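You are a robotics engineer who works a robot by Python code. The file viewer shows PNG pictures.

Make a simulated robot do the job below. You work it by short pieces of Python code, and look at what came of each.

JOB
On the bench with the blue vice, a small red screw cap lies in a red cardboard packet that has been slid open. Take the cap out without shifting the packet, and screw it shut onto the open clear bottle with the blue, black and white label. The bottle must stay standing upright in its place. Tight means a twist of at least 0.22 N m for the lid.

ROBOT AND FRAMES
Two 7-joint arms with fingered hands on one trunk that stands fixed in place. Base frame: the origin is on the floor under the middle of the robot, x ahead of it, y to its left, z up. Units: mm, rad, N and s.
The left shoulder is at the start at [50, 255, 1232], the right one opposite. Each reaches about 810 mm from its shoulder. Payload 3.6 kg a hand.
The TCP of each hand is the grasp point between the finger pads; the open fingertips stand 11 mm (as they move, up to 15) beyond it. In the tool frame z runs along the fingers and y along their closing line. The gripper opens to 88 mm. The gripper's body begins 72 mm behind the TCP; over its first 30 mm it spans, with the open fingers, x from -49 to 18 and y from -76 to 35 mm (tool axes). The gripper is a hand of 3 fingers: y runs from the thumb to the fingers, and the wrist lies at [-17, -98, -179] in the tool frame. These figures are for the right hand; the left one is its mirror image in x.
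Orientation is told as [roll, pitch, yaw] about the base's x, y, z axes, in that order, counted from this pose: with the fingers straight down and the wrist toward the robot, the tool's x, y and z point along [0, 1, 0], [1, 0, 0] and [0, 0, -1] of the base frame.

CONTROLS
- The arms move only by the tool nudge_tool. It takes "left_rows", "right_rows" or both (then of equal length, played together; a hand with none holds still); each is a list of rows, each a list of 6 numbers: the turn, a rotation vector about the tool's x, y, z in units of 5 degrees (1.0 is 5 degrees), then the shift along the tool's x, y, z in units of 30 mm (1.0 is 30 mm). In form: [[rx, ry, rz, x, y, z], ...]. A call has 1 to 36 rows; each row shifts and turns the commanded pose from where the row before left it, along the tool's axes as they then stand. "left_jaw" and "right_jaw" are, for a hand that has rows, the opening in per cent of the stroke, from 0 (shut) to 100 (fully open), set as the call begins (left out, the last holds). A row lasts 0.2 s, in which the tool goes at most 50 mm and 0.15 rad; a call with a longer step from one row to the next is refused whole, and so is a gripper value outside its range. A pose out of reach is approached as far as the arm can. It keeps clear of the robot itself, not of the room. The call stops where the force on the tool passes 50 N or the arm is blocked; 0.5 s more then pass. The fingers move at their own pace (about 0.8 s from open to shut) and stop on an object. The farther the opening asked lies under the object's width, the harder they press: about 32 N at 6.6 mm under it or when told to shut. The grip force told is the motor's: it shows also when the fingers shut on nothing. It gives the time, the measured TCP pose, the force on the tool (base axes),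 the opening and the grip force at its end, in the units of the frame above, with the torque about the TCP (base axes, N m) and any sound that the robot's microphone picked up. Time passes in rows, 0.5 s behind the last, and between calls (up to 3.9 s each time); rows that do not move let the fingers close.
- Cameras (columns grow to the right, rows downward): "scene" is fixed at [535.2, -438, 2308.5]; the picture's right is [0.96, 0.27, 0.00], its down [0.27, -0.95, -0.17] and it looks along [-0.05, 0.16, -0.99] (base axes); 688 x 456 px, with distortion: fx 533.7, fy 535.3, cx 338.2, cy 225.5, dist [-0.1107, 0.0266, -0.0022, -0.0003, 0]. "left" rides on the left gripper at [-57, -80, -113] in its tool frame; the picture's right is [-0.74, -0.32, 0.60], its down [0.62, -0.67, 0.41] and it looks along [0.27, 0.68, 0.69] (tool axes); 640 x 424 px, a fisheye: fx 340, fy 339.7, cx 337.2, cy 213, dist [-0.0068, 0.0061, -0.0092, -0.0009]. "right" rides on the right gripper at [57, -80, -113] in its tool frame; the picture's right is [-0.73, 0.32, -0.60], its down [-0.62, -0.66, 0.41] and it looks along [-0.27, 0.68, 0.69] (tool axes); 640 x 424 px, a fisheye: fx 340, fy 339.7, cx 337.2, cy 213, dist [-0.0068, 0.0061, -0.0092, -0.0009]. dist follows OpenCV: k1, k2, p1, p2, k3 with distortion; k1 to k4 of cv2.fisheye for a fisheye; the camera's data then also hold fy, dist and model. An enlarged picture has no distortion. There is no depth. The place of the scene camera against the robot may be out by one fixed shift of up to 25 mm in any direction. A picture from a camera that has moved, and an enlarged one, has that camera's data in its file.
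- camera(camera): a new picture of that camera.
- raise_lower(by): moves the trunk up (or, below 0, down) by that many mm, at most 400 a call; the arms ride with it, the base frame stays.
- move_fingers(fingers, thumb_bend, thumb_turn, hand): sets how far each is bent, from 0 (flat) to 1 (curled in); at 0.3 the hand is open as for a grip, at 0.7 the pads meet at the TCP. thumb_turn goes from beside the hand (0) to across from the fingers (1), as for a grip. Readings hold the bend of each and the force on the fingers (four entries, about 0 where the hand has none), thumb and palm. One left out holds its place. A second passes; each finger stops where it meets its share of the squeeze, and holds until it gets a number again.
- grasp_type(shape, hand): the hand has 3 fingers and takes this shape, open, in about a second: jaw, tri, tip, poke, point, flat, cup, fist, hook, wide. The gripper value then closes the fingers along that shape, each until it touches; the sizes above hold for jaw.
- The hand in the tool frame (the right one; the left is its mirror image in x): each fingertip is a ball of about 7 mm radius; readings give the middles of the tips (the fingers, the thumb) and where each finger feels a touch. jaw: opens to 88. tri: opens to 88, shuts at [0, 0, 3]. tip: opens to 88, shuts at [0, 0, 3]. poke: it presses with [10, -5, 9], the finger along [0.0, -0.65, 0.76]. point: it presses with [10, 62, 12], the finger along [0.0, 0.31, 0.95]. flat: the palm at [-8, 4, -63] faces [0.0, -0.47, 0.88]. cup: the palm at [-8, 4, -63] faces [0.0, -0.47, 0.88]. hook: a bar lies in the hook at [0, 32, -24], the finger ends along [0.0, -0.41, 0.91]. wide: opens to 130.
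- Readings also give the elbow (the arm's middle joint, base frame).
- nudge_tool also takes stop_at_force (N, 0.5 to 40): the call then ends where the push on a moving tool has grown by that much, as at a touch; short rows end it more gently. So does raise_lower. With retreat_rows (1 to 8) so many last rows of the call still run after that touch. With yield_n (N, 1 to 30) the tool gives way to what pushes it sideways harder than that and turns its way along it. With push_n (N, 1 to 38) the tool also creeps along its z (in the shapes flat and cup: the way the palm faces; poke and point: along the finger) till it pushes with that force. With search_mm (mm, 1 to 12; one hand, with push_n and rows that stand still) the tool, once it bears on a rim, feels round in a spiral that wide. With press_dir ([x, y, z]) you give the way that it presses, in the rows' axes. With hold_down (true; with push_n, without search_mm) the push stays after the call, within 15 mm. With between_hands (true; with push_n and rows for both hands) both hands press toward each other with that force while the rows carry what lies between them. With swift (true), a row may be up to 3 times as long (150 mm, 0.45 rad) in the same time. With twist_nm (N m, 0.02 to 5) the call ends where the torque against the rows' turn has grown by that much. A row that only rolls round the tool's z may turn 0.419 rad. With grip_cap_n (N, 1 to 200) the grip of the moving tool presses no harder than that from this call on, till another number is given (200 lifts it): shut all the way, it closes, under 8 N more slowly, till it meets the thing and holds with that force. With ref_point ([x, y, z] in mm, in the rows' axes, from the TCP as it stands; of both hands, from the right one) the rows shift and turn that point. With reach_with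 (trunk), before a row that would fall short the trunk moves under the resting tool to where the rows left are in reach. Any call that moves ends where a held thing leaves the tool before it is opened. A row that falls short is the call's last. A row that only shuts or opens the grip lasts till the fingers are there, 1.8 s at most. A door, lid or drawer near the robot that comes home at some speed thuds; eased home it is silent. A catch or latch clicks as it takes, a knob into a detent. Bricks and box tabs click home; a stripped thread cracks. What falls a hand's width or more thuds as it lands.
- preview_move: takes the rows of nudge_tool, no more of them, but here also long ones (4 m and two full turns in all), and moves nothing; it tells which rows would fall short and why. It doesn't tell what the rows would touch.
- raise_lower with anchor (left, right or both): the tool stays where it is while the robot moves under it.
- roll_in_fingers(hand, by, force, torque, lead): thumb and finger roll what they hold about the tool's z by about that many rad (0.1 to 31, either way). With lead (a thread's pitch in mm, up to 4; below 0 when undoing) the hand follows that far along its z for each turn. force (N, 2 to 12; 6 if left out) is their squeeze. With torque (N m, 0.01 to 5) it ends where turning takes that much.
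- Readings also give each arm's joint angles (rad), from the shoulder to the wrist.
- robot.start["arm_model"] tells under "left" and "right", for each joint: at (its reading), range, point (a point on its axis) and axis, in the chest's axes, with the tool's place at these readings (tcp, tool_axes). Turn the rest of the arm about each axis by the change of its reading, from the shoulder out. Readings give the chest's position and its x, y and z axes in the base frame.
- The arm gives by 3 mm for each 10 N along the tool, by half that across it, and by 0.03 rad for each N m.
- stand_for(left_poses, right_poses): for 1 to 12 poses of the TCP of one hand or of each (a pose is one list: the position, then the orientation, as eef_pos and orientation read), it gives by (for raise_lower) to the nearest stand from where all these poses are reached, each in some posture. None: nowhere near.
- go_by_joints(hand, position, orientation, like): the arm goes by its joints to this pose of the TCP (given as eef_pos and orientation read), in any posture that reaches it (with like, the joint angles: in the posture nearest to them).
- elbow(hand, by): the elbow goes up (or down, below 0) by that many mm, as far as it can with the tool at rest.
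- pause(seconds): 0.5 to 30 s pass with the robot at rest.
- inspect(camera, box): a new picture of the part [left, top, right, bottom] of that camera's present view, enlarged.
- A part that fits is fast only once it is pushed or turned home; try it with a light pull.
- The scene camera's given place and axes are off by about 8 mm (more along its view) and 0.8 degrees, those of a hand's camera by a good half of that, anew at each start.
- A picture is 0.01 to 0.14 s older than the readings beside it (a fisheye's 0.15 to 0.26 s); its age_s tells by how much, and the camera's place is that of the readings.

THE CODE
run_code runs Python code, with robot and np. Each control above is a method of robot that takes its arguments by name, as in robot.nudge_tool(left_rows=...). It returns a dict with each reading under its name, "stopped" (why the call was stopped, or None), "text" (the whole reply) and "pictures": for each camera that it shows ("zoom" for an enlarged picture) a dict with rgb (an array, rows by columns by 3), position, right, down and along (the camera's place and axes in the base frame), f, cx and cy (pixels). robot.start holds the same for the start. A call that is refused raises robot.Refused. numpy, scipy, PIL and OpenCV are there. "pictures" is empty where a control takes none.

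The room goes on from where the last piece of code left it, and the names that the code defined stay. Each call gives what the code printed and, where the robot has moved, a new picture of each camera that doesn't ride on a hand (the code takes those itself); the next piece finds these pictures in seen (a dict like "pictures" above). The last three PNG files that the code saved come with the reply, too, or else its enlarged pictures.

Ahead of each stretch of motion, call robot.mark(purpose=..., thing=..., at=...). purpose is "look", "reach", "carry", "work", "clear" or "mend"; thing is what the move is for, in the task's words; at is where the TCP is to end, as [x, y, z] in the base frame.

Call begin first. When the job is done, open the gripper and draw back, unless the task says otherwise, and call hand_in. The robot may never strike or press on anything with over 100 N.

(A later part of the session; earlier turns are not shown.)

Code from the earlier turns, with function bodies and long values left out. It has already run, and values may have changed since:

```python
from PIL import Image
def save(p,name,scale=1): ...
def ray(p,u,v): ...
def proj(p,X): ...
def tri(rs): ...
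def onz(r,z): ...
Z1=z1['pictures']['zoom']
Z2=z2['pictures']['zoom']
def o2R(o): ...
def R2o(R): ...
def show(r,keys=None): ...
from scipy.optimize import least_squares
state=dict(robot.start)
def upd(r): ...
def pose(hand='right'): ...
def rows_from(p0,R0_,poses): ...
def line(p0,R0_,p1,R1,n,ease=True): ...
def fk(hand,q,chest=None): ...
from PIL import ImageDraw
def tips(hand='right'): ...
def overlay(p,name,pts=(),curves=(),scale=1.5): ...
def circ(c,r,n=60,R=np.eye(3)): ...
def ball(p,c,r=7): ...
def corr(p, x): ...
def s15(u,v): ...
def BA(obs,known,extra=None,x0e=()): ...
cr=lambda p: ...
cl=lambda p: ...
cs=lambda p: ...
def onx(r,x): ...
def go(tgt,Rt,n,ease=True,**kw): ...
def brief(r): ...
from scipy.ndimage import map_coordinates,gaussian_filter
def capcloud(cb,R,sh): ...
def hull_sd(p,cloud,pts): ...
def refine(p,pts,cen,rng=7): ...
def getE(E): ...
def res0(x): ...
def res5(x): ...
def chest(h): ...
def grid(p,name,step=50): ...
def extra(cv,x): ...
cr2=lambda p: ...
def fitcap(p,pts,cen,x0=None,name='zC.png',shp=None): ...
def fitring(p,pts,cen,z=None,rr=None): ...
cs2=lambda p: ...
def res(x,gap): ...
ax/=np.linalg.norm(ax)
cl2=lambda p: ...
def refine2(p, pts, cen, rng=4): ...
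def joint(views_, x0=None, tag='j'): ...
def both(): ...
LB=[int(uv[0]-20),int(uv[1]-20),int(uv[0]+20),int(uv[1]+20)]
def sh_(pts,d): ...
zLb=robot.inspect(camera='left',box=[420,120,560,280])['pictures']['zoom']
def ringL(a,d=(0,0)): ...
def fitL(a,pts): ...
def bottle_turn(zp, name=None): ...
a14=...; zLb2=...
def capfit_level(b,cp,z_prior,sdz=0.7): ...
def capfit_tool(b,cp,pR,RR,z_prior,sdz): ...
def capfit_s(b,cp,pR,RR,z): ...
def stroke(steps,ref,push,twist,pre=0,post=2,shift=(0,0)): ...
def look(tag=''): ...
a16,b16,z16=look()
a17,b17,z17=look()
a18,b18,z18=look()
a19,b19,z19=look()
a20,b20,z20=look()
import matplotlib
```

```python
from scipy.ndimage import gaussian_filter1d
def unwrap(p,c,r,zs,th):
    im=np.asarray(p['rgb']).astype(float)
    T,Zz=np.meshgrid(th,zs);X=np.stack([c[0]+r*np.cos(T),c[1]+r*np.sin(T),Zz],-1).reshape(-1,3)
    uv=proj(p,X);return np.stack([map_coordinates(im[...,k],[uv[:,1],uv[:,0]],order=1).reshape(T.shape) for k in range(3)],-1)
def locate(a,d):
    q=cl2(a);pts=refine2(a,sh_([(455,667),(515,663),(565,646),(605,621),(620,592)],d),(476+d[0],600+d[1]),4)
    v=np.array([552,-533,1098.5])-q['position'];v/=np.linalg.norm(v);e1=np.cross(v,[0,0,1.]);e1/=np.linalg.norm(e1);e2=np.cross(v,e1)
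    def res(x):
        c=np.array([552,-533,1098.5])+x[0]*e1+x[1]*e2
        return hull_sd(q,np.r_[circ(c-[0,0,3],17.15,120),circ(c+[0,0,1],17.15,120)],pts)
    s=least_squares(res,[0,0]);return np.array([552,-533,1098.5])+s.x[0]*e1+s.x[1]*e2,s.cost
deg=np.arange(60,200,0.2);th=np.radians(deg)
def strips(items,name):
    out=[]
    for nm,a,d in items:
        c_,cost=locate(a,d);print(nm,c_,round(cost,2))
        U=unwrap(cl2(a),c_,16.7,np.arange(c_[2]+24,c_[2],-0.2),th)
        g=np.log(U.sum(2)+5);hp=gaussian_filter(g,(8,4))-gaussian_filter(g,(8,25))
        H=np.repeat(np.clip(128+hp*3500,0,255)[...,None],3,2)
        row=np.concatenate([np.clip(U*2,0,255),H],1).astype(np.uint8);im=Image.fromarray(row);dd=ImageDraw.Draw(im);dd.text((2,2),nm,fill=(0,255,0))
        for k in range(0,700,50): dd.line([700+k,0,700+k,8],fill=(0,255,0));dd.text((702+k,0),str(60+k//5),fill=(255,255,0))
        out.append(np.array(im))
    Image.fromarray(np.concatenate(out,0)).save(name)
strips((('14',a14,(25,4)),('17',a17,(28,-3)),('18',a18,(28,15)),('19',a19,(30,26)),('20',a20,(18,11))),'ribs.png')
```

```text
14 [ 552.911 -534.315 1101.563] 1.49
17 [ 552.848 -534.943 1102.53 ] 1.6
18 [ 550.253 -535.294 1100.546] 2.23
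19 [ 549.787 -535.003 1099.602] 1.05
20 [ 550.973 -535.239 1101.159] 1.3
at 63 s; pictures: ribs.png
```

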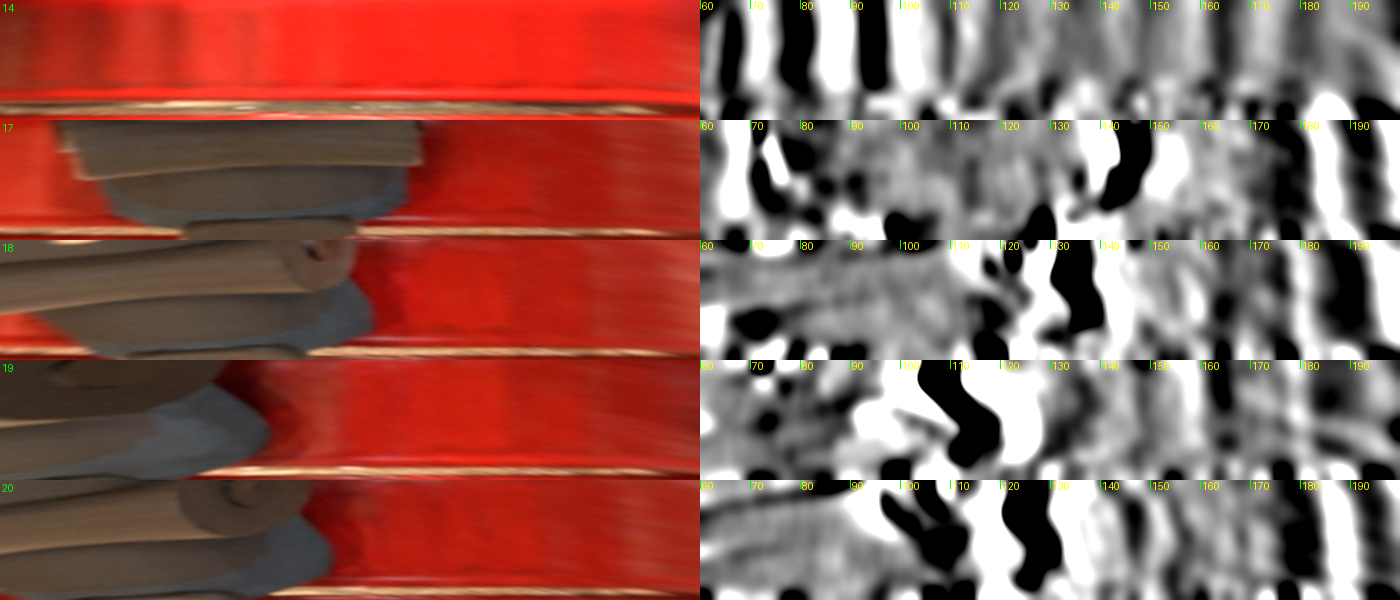

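```python
def bottle_axis(z):
    # lateral place of the bottle from its outline against the bench, near the label's middle
    q=cl2(z);im=np.asarray(z['rgb']).astype(float)
    v=np.array([552,-533,930.])-q['position'];v[2]=0;v/=np.linalg.norm(v);e1=np.array([v[1],-v[0],0])
    offs=np.arange(-48,48,0.1);zs=np.arange(900,945,0.5)
    X=np.array([552,-533,0.])+offs[None,:,None]*e1+zs[:,None,None]*np.array([0,0,1.]);uv=proj(q,X.reshape(-1,3))
    prof=np.stack([map_coordinates(im[...,k],[uv[:,1],uv[:,0]],order=1).reshape(len(zs),-1).mean(0) for k in range(3)],1)
    ch=(prof[:,0]-prof[:,2])/(prof[:,0]+prof[:,2]);g=np.abs(np.gradient(gaussian_filter1d(ch,3)))
    l=offs[np.argmax(g*(offs<-30))];r_=offs[np.argmax(g*(offs>30))]
    return np.array([552,-533,0.])+e1*(l+r_)/2,(r_-l)/2,(l+r_)/2
def label_angle(z):
    c_,R_,m=bottle_axis(z);dg=np.arange(40,200,0.05)
    U=unwrap(cl2(z),c_,R_,np.arange(925,960,0.5),np.radians(dg)).sum(2).mean(0);g=np.gradient(gaussian_filter1d(U,8))
    w=(dg>60)&(dg<150);i1=np.argmin(g*w);i2=np.argmax(g*w);return round(m,2),round(R_,2),round(dg[i1],1),round(dg[i2],1),round((dg[i1]+dg[i2])/2,1)
for nm,z in (('start',zLb),('s1',zLb2),('16',z16),('17',z17),('18',z18),('19',z19),('20',z20)): print(nm,label_angle(z))
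out=[]
for nm,a,d in (('17',a17,(28,-3)),('18',a18,(28,15)),('19',a19,(30,26)),('20',a20,(18,11))):
    c_,cost=locate(a,d);dg=np.arange(135,185,0.1)
    U=unwrap(cl2(a),c_,16.9,np.arange(c_[2]+9,c_[2]+2,-0.05),np.radians(dg))
    g=np.log(U.sum(2)+5);hp=gaussian_filter(g,(5,8))-gaussian_filter(g,(5,60))
    im=Image.fromarray(np.concatenate([np.clip(U*2,0,255),np.repeat(np.clip(128+hp*2000,0,255)[...,None],3,2)],1).astype(np.uint8));dd=ImageDraw.Draw(im);dd.text((2,2),nm,fill=(0,255,0))
    for k in range(0,500,50): dd.line([500+k,0,500+k,8],fill=(0,255,0));dd.text((502+k,0),str(135+k//10),fill=(255,255,0))
    out.append(np.array(im))
Image.fromarray(np.concatenate(out,0)).save('ribs.png')
```

```text
start (np.float64(-3.1), np.float64(38.8), np.float64(115.7), np.float64(139.6), np.float64(127.7))
s1 (np.float64(-0.1), np.float64(38.8), np.float64(102.5), np.float64(126.5), np.float64(114.5))
16 (np.float64(-0.45), np.float64(38.95), np.float64(99.3), np.float64(123.3), np.float64(111.3))
17 (np.float64(0.55), np.float64(38.85), np.float64(95.0), np.float64(119.0), np.float64(107.0))
18 (np.float64(2.7), np.float64(38.9), np.float64(90.8), np.float64(114.8), np.float64(102.8))
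19 (np.float64(2.65), np.float64(39.05), np.float64(80.6), np.float64(104.5), np.float64(92.6))
20 (np.float64(2.4), np.float64(38.8), np.float64(87.1), np.float64(111.1), np.float64(99.1))
at 63 s; pictures: ribs.png
```

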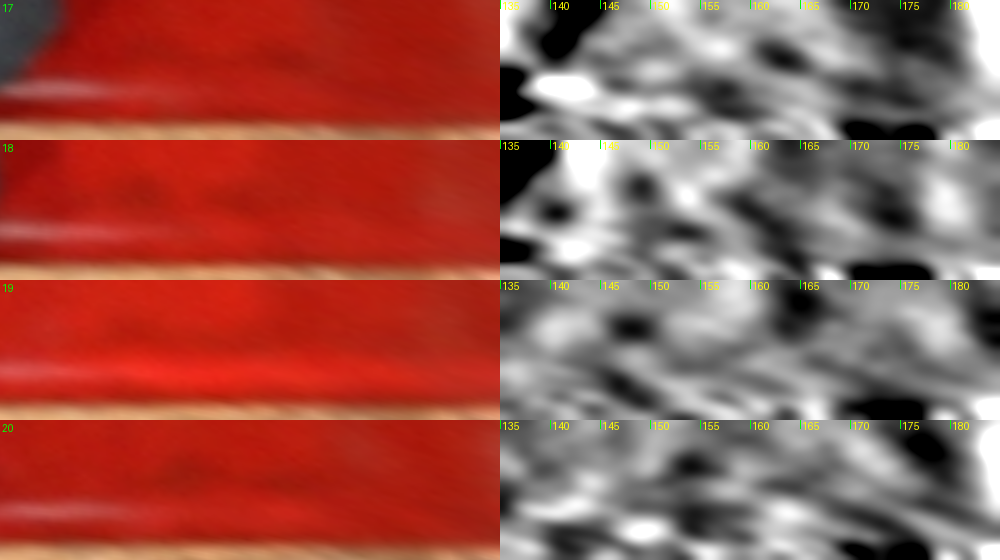

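```python
robot.mark(purpose='mend',thing='clear bottle',at=[552,-532,1116])
r=stroke([-2,-3,-3,-3,-3,-3,-2],[-0.3,-1.0,0],1,0.07,pre=3,post=0)
a21,b21,z21=look();print(label_angle(z21))
```

```text
t: 65.5
right_eef_pos: [552.3, -532.8, 1115.8]
right_orientation: [0.013, -0.01, -1.298]
right_ft_force: [-0.1, 0.8, 1.1]
right_torque: [0.07, -0.01, -0.04]
right_finger_gap: 20.7
right_grip_force: 22.3
right_shape: jaw
right_bend: [0.6, 0.62, 1.0]
right_finger forces: [7.4, 12.9, 0.0, 0.1, 18.9, 0.0]
right_fingertips: [[9.7, 18.0, 2.6], [-10.1, 17.9, 4.5], [-9.6, -22.2, 0.2]]
right_touch: [[8.6, 14.0, 3.0], [-7.5, 14.0, 3.0], [-6.3, -17.3, 1.8]]
right_joint angles: [2.601, 1.005, -2.107, 1.405, 1.272, -1.798, 1.466]
right_elbow: [232.7, -505.3, 1212.0]
right joints allow a turn about the tool's z of: [0.873, -2.269]
stopped: None
label (np.int64(256), np.int64(295))
(np.float64(2.15), np.float64(38.85), np.float64(110.5), np.float64(134.5), np.float64(122.5))
at 66 s; pictures: scene, a.png, b.png, bottle1.png
```

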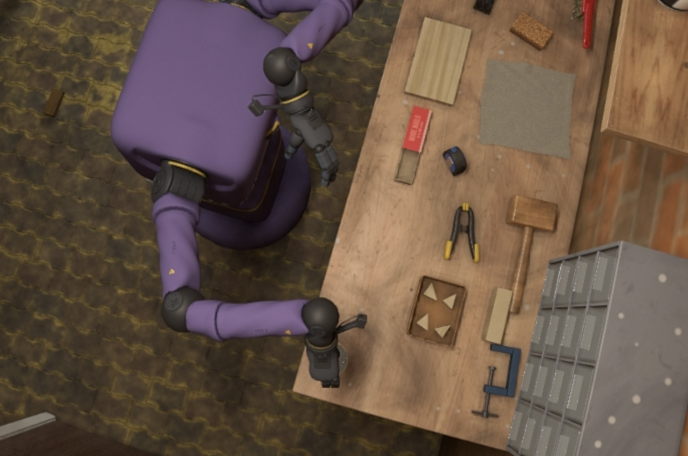

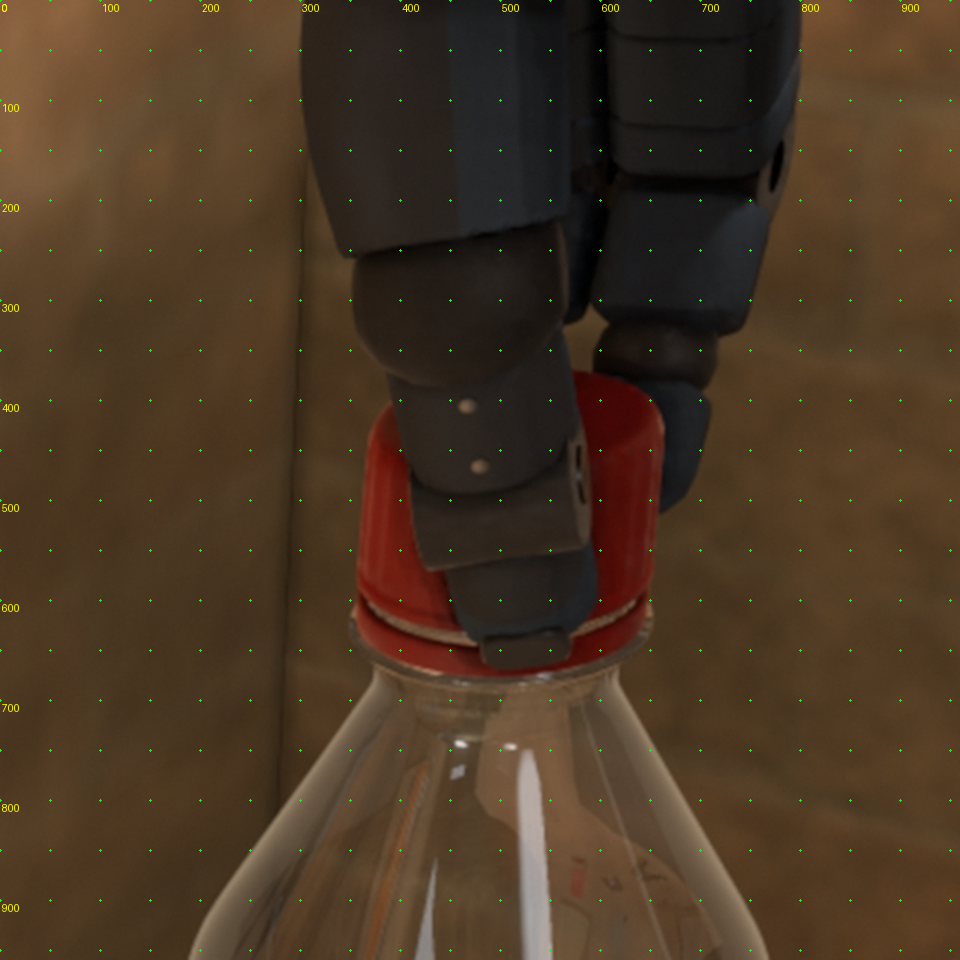

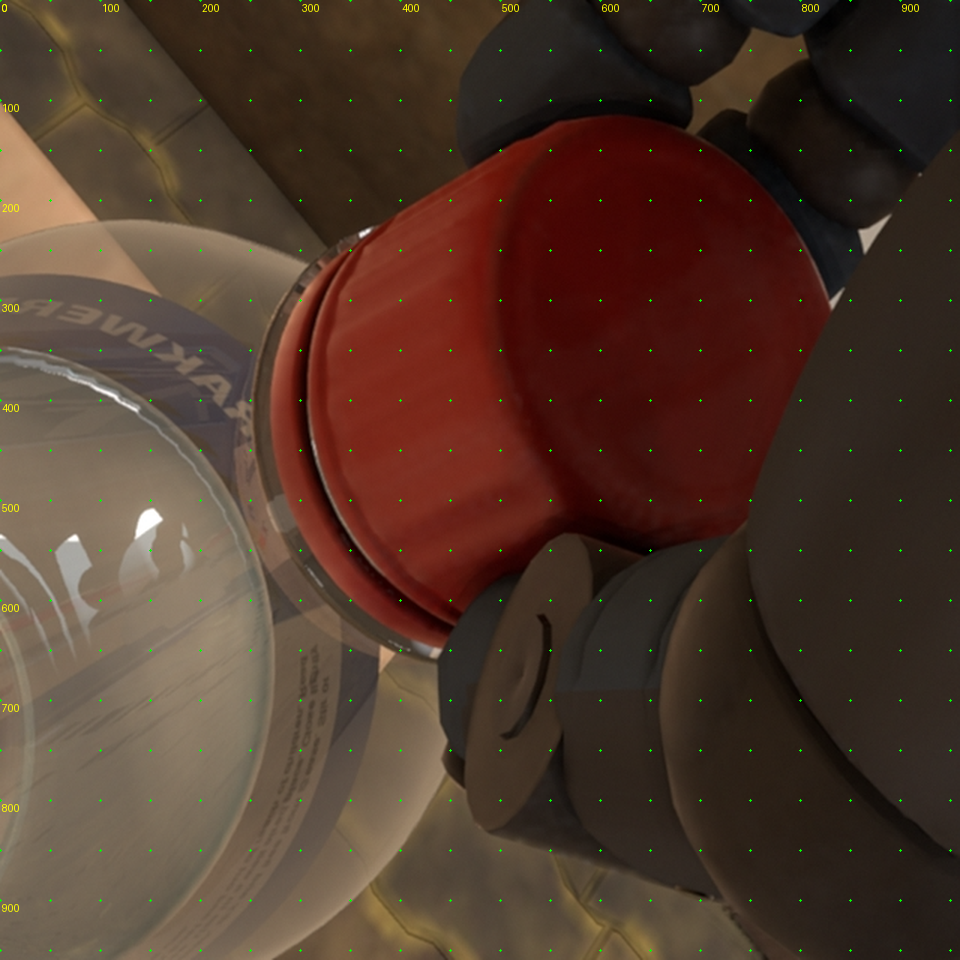

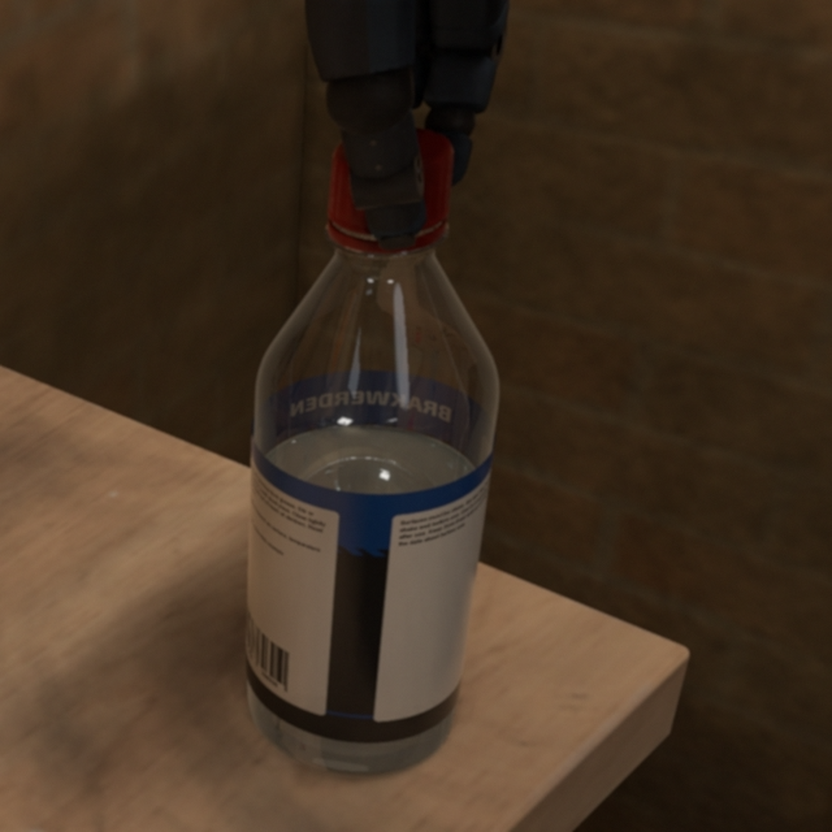

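```python
strips((('17',a17,(28,-3)),('18',a18,(28,15)),('19',a19,(30,26)),('20',a20,(18,11)),('21',a21,(25,8))),'ribs.png')
for nm,a,d,lab in (('17',a17,(28,-3),107.0),('18',a18,(28,15),102.8),('19',a19,(30,26),92.6),('20',a20,(18,11),99.1),('21',a21,(25,8),122.5)):
    c_,cost=locate(a,d);dg=np.arange(140,200,0.1)
    U=unwrap(cl2(a),c_,16.7,np.arange(c_[2]+19,c_[2]+6,-0.1),np.radians(dg))
    s_=np.log(U[...,1].mean(0)+U[...,2].mean(0)+5);hp=gaussian_filter1d(s_,10)-gaussian_filter1d(s_,70)
    w=np.exp(-((dg-178)/12)**2);z_=np.sum(w*hp*np.exp(2j*np.pi*dg/15));ph=(np.angle(z_)/2/np.pi*15)%15
    print(nm,'rib phase',round(ph,1),'amp',round(abs(z_),2),'minus label',round((ph-lab)%15,1))
```

```text
17 [ 552.848 -534.943 1102.53 ] 1.6
18 [ 550.253 -535.294 1100.546] 2.23
19 [ 549.787 -535.003 1099.602] 1.05
20 [ 550.973 -535.239 1101.159] 1.3
21 [ 551.096 -535.387 1101.525] 1.99
17 rib phase 4.7 amp 12.8 minus label 2.7
18 rib phase 0.6 amp 10.17 minus label 2.8
19 rib phase 14.7 amp 7.45 minus label 12.1
20 rib phase 7.0 amp 14.71 minus label 12.9
21 rib phase 0.4 amp 9.4 minus label 12.9
at 66 s; pictures: ribs.png
```

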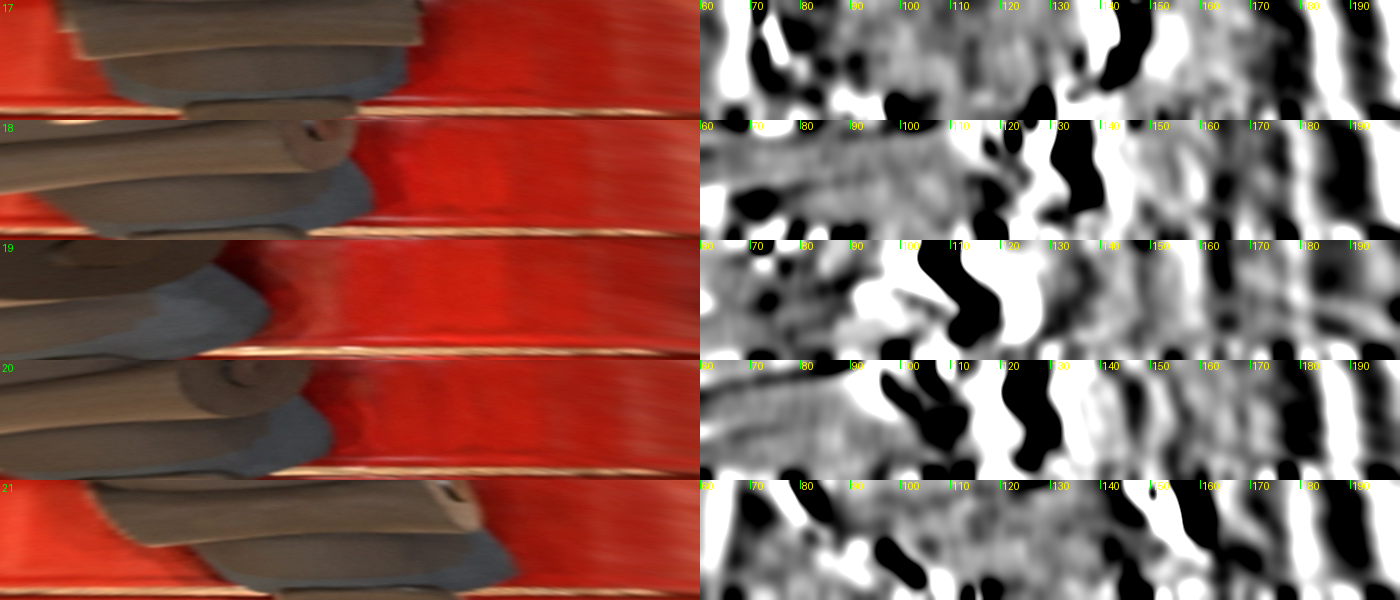

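```python
p0,Rr0=pose();o0=np.array(state['right_orientation'])
B=np.array([p0+[0,0,22],p0+[0,0,75],[500,-515,1205],[410,-480,1205]])
ps=[(p0+[0,0,8],Rr0),(p0+[0,0,22],Rr0)];n=11
for i in range(1,n+1):
    t=i/n;t=np.sin(t*np.pi/2)*0.5+0.5*t
    q=(1-t)**3*B[0]+3*(1-t)**2*t*B[1]+3*(1-t)*t*t*B[2]+t**3*B[3]
    ps.append((q,o2R(o0*(1-t)+np.array([0,0,-0.5])*t)))
rows=[[0]*6]*3+rows_from(p0,Rr0,ps)
print(np.array([q for q,_ in ps]).round(0).tolist())
pv=robot.preview_move(right_rows=rows);print(pv['text'])
if 'every row is in reach' in pv['text']:
    robot.mark(purpose='clear',thing='red screw cap',at=[410,-480,1205])
    r=upd(robot.nudge_tool(right_rows=rows,right_jaw=100));brief(r)
    a22=robot.inspect(camera='left',box=LB)['pictures']['zoom'];save(a22,'a.png',1.3)
    z22=robot.inspect(camera='left',box=[420,120,560,280])['pictures']['zoom'];save(z22,'bottle1.png',1.3);print(label_angle(z22))
    Z1e=robot.inspect(camera='scene',box=[375,100,465,190])['pictures']['zoom'];Z2e=robot.inspect(camera='scene',box=[295,320,375,400])['pictures']['zoom']
    Image.fromarray(np.concatenate([np.concatenate([Z1['rgb'],Z1e['rgb']],1),np.concatenate([Z2['rgb'],Z2e['rgb']],1)],0).astype(np.uint8)).save('cmp.png')
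```

```text
[[552.0, -533.0, 1124.0], [552.0, -533.0, 1138.0], [550.0, -532.0, 1155.0], [544.0, -530.0, 1169.0], [534.0, -527.0, 1180.0], [522.0, -522.0, 1188.0], [507.0, -516.0, 1194.0], [490.0, -510.0, 1199.0], [473.0, -504.0, 1202.0], [455.0, -497.0, 1203.0], [439.0, -491.0, 1204.0], [423.0, -485.0, 1205.0], [410.0, -480.0, 1205.0]]
every row is in reach
right fingertips at the last pose, as now bent (base frame): [[431.0, -480.0, 1201.0], [421.0, -498.0, 1200.0], [386.0, -478.0, 1203.0]]
t: 70.3
right_eef_pos: [407.5, -478.5, 1205.1]
right_orientation: [-0.001, -0.006, -0.498]
right_ft_force: [-0.5, -0.2, 0.5]
right_torque: [-0.01, 0.02, 0.0]
right_finger_gap: 82.6
right_grip_force: 0.1
right_shape: jaw
right_bend: [0.3, 0.34, 0.98]
right_finger forces: [0.0, 0.1, 0.1, 0.0, 0.1, 0.1]
right_fingertips: [[9.9, 51.2, 3.7], [-10.9, 51.5, 3.6], [-0.3, -51.8, 1.3]]
right_joint angles: [2.803, 1.332, -1.66, 1.808, 1.471, -2.004, 0.803]
right_elbow: [148.3, -550.2, 1166.8]
right joints allow a turn about the tool's z of: [0.175, -1.745]
stopped: None
(np.float64(1.6), np.float64(38.7), np.float64(110.7), np.float64(134.8), np.float64(122.7))
at 70 s; pictures: scene, a.png, bottle1.png, cmp.png
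```

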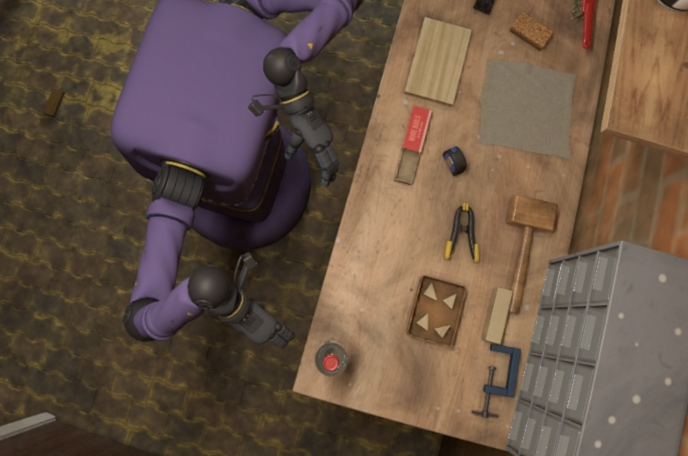

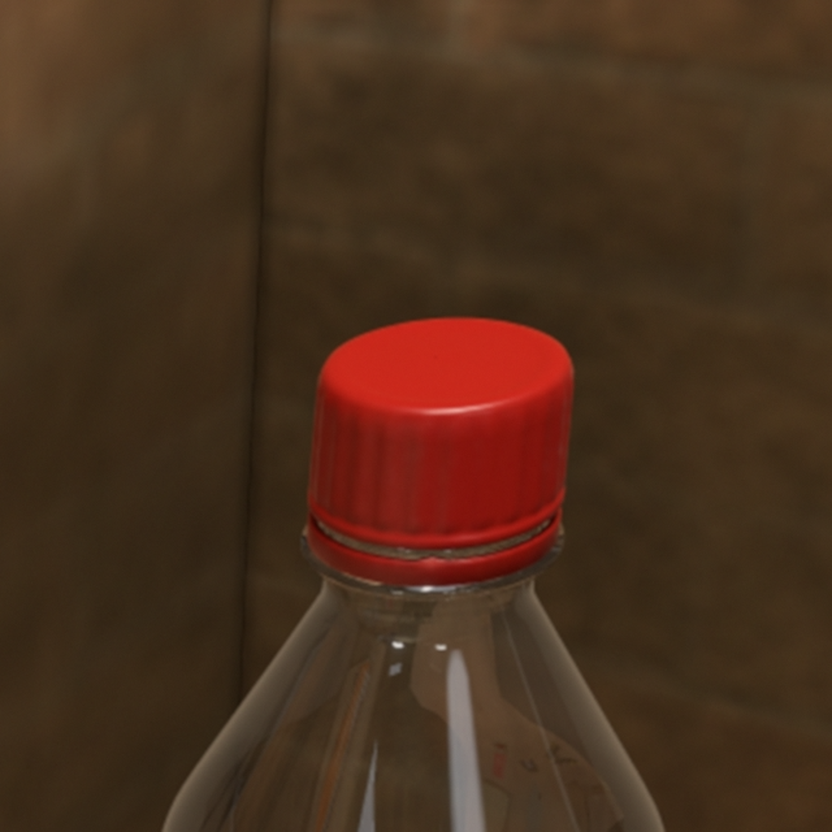

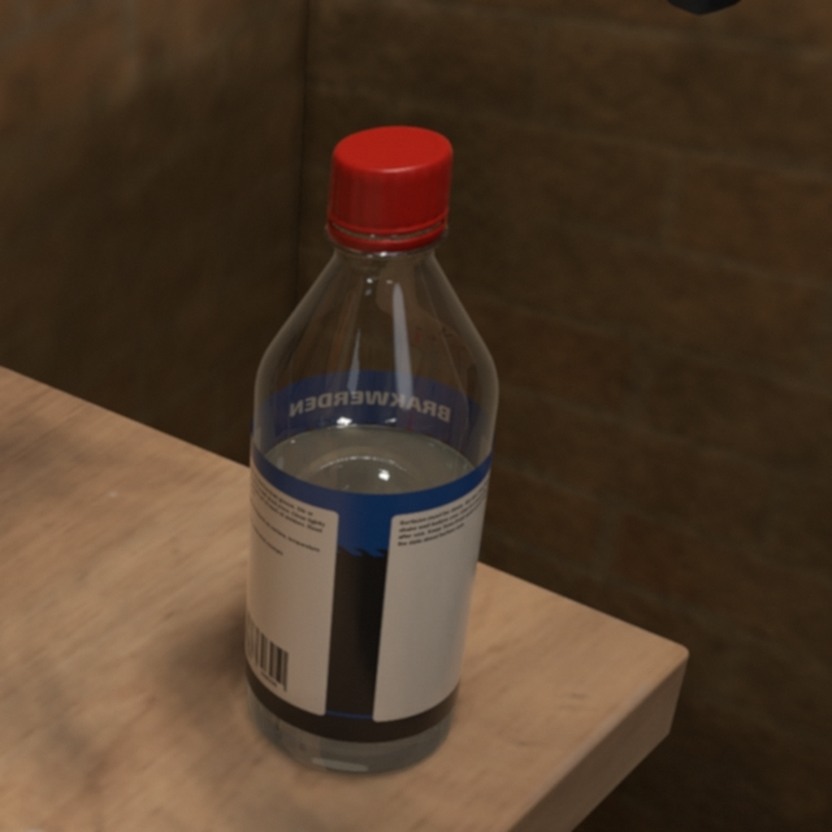

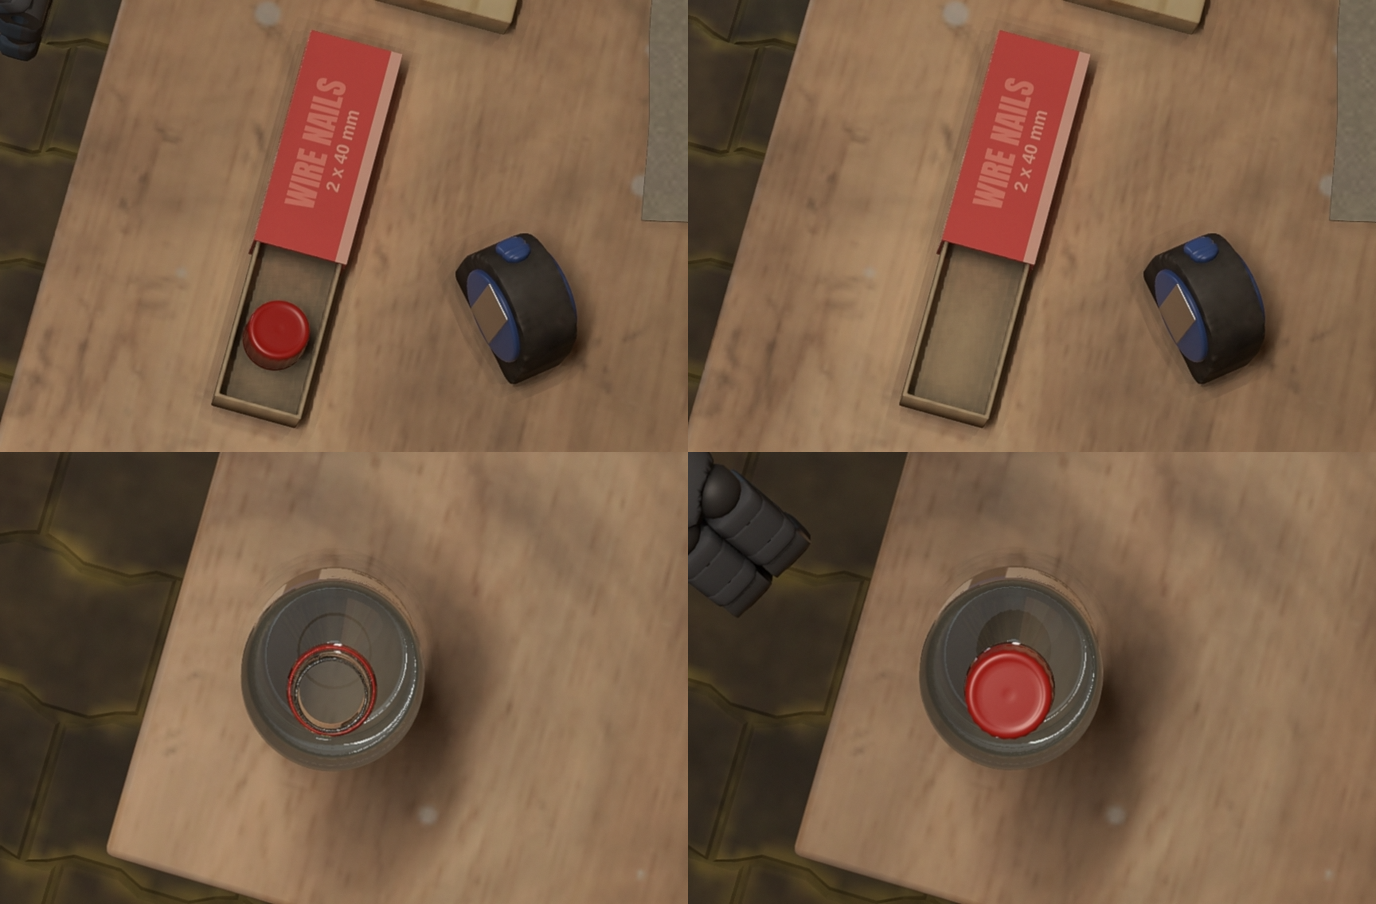

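Request:
hand_in()

```text
Handed in.
```

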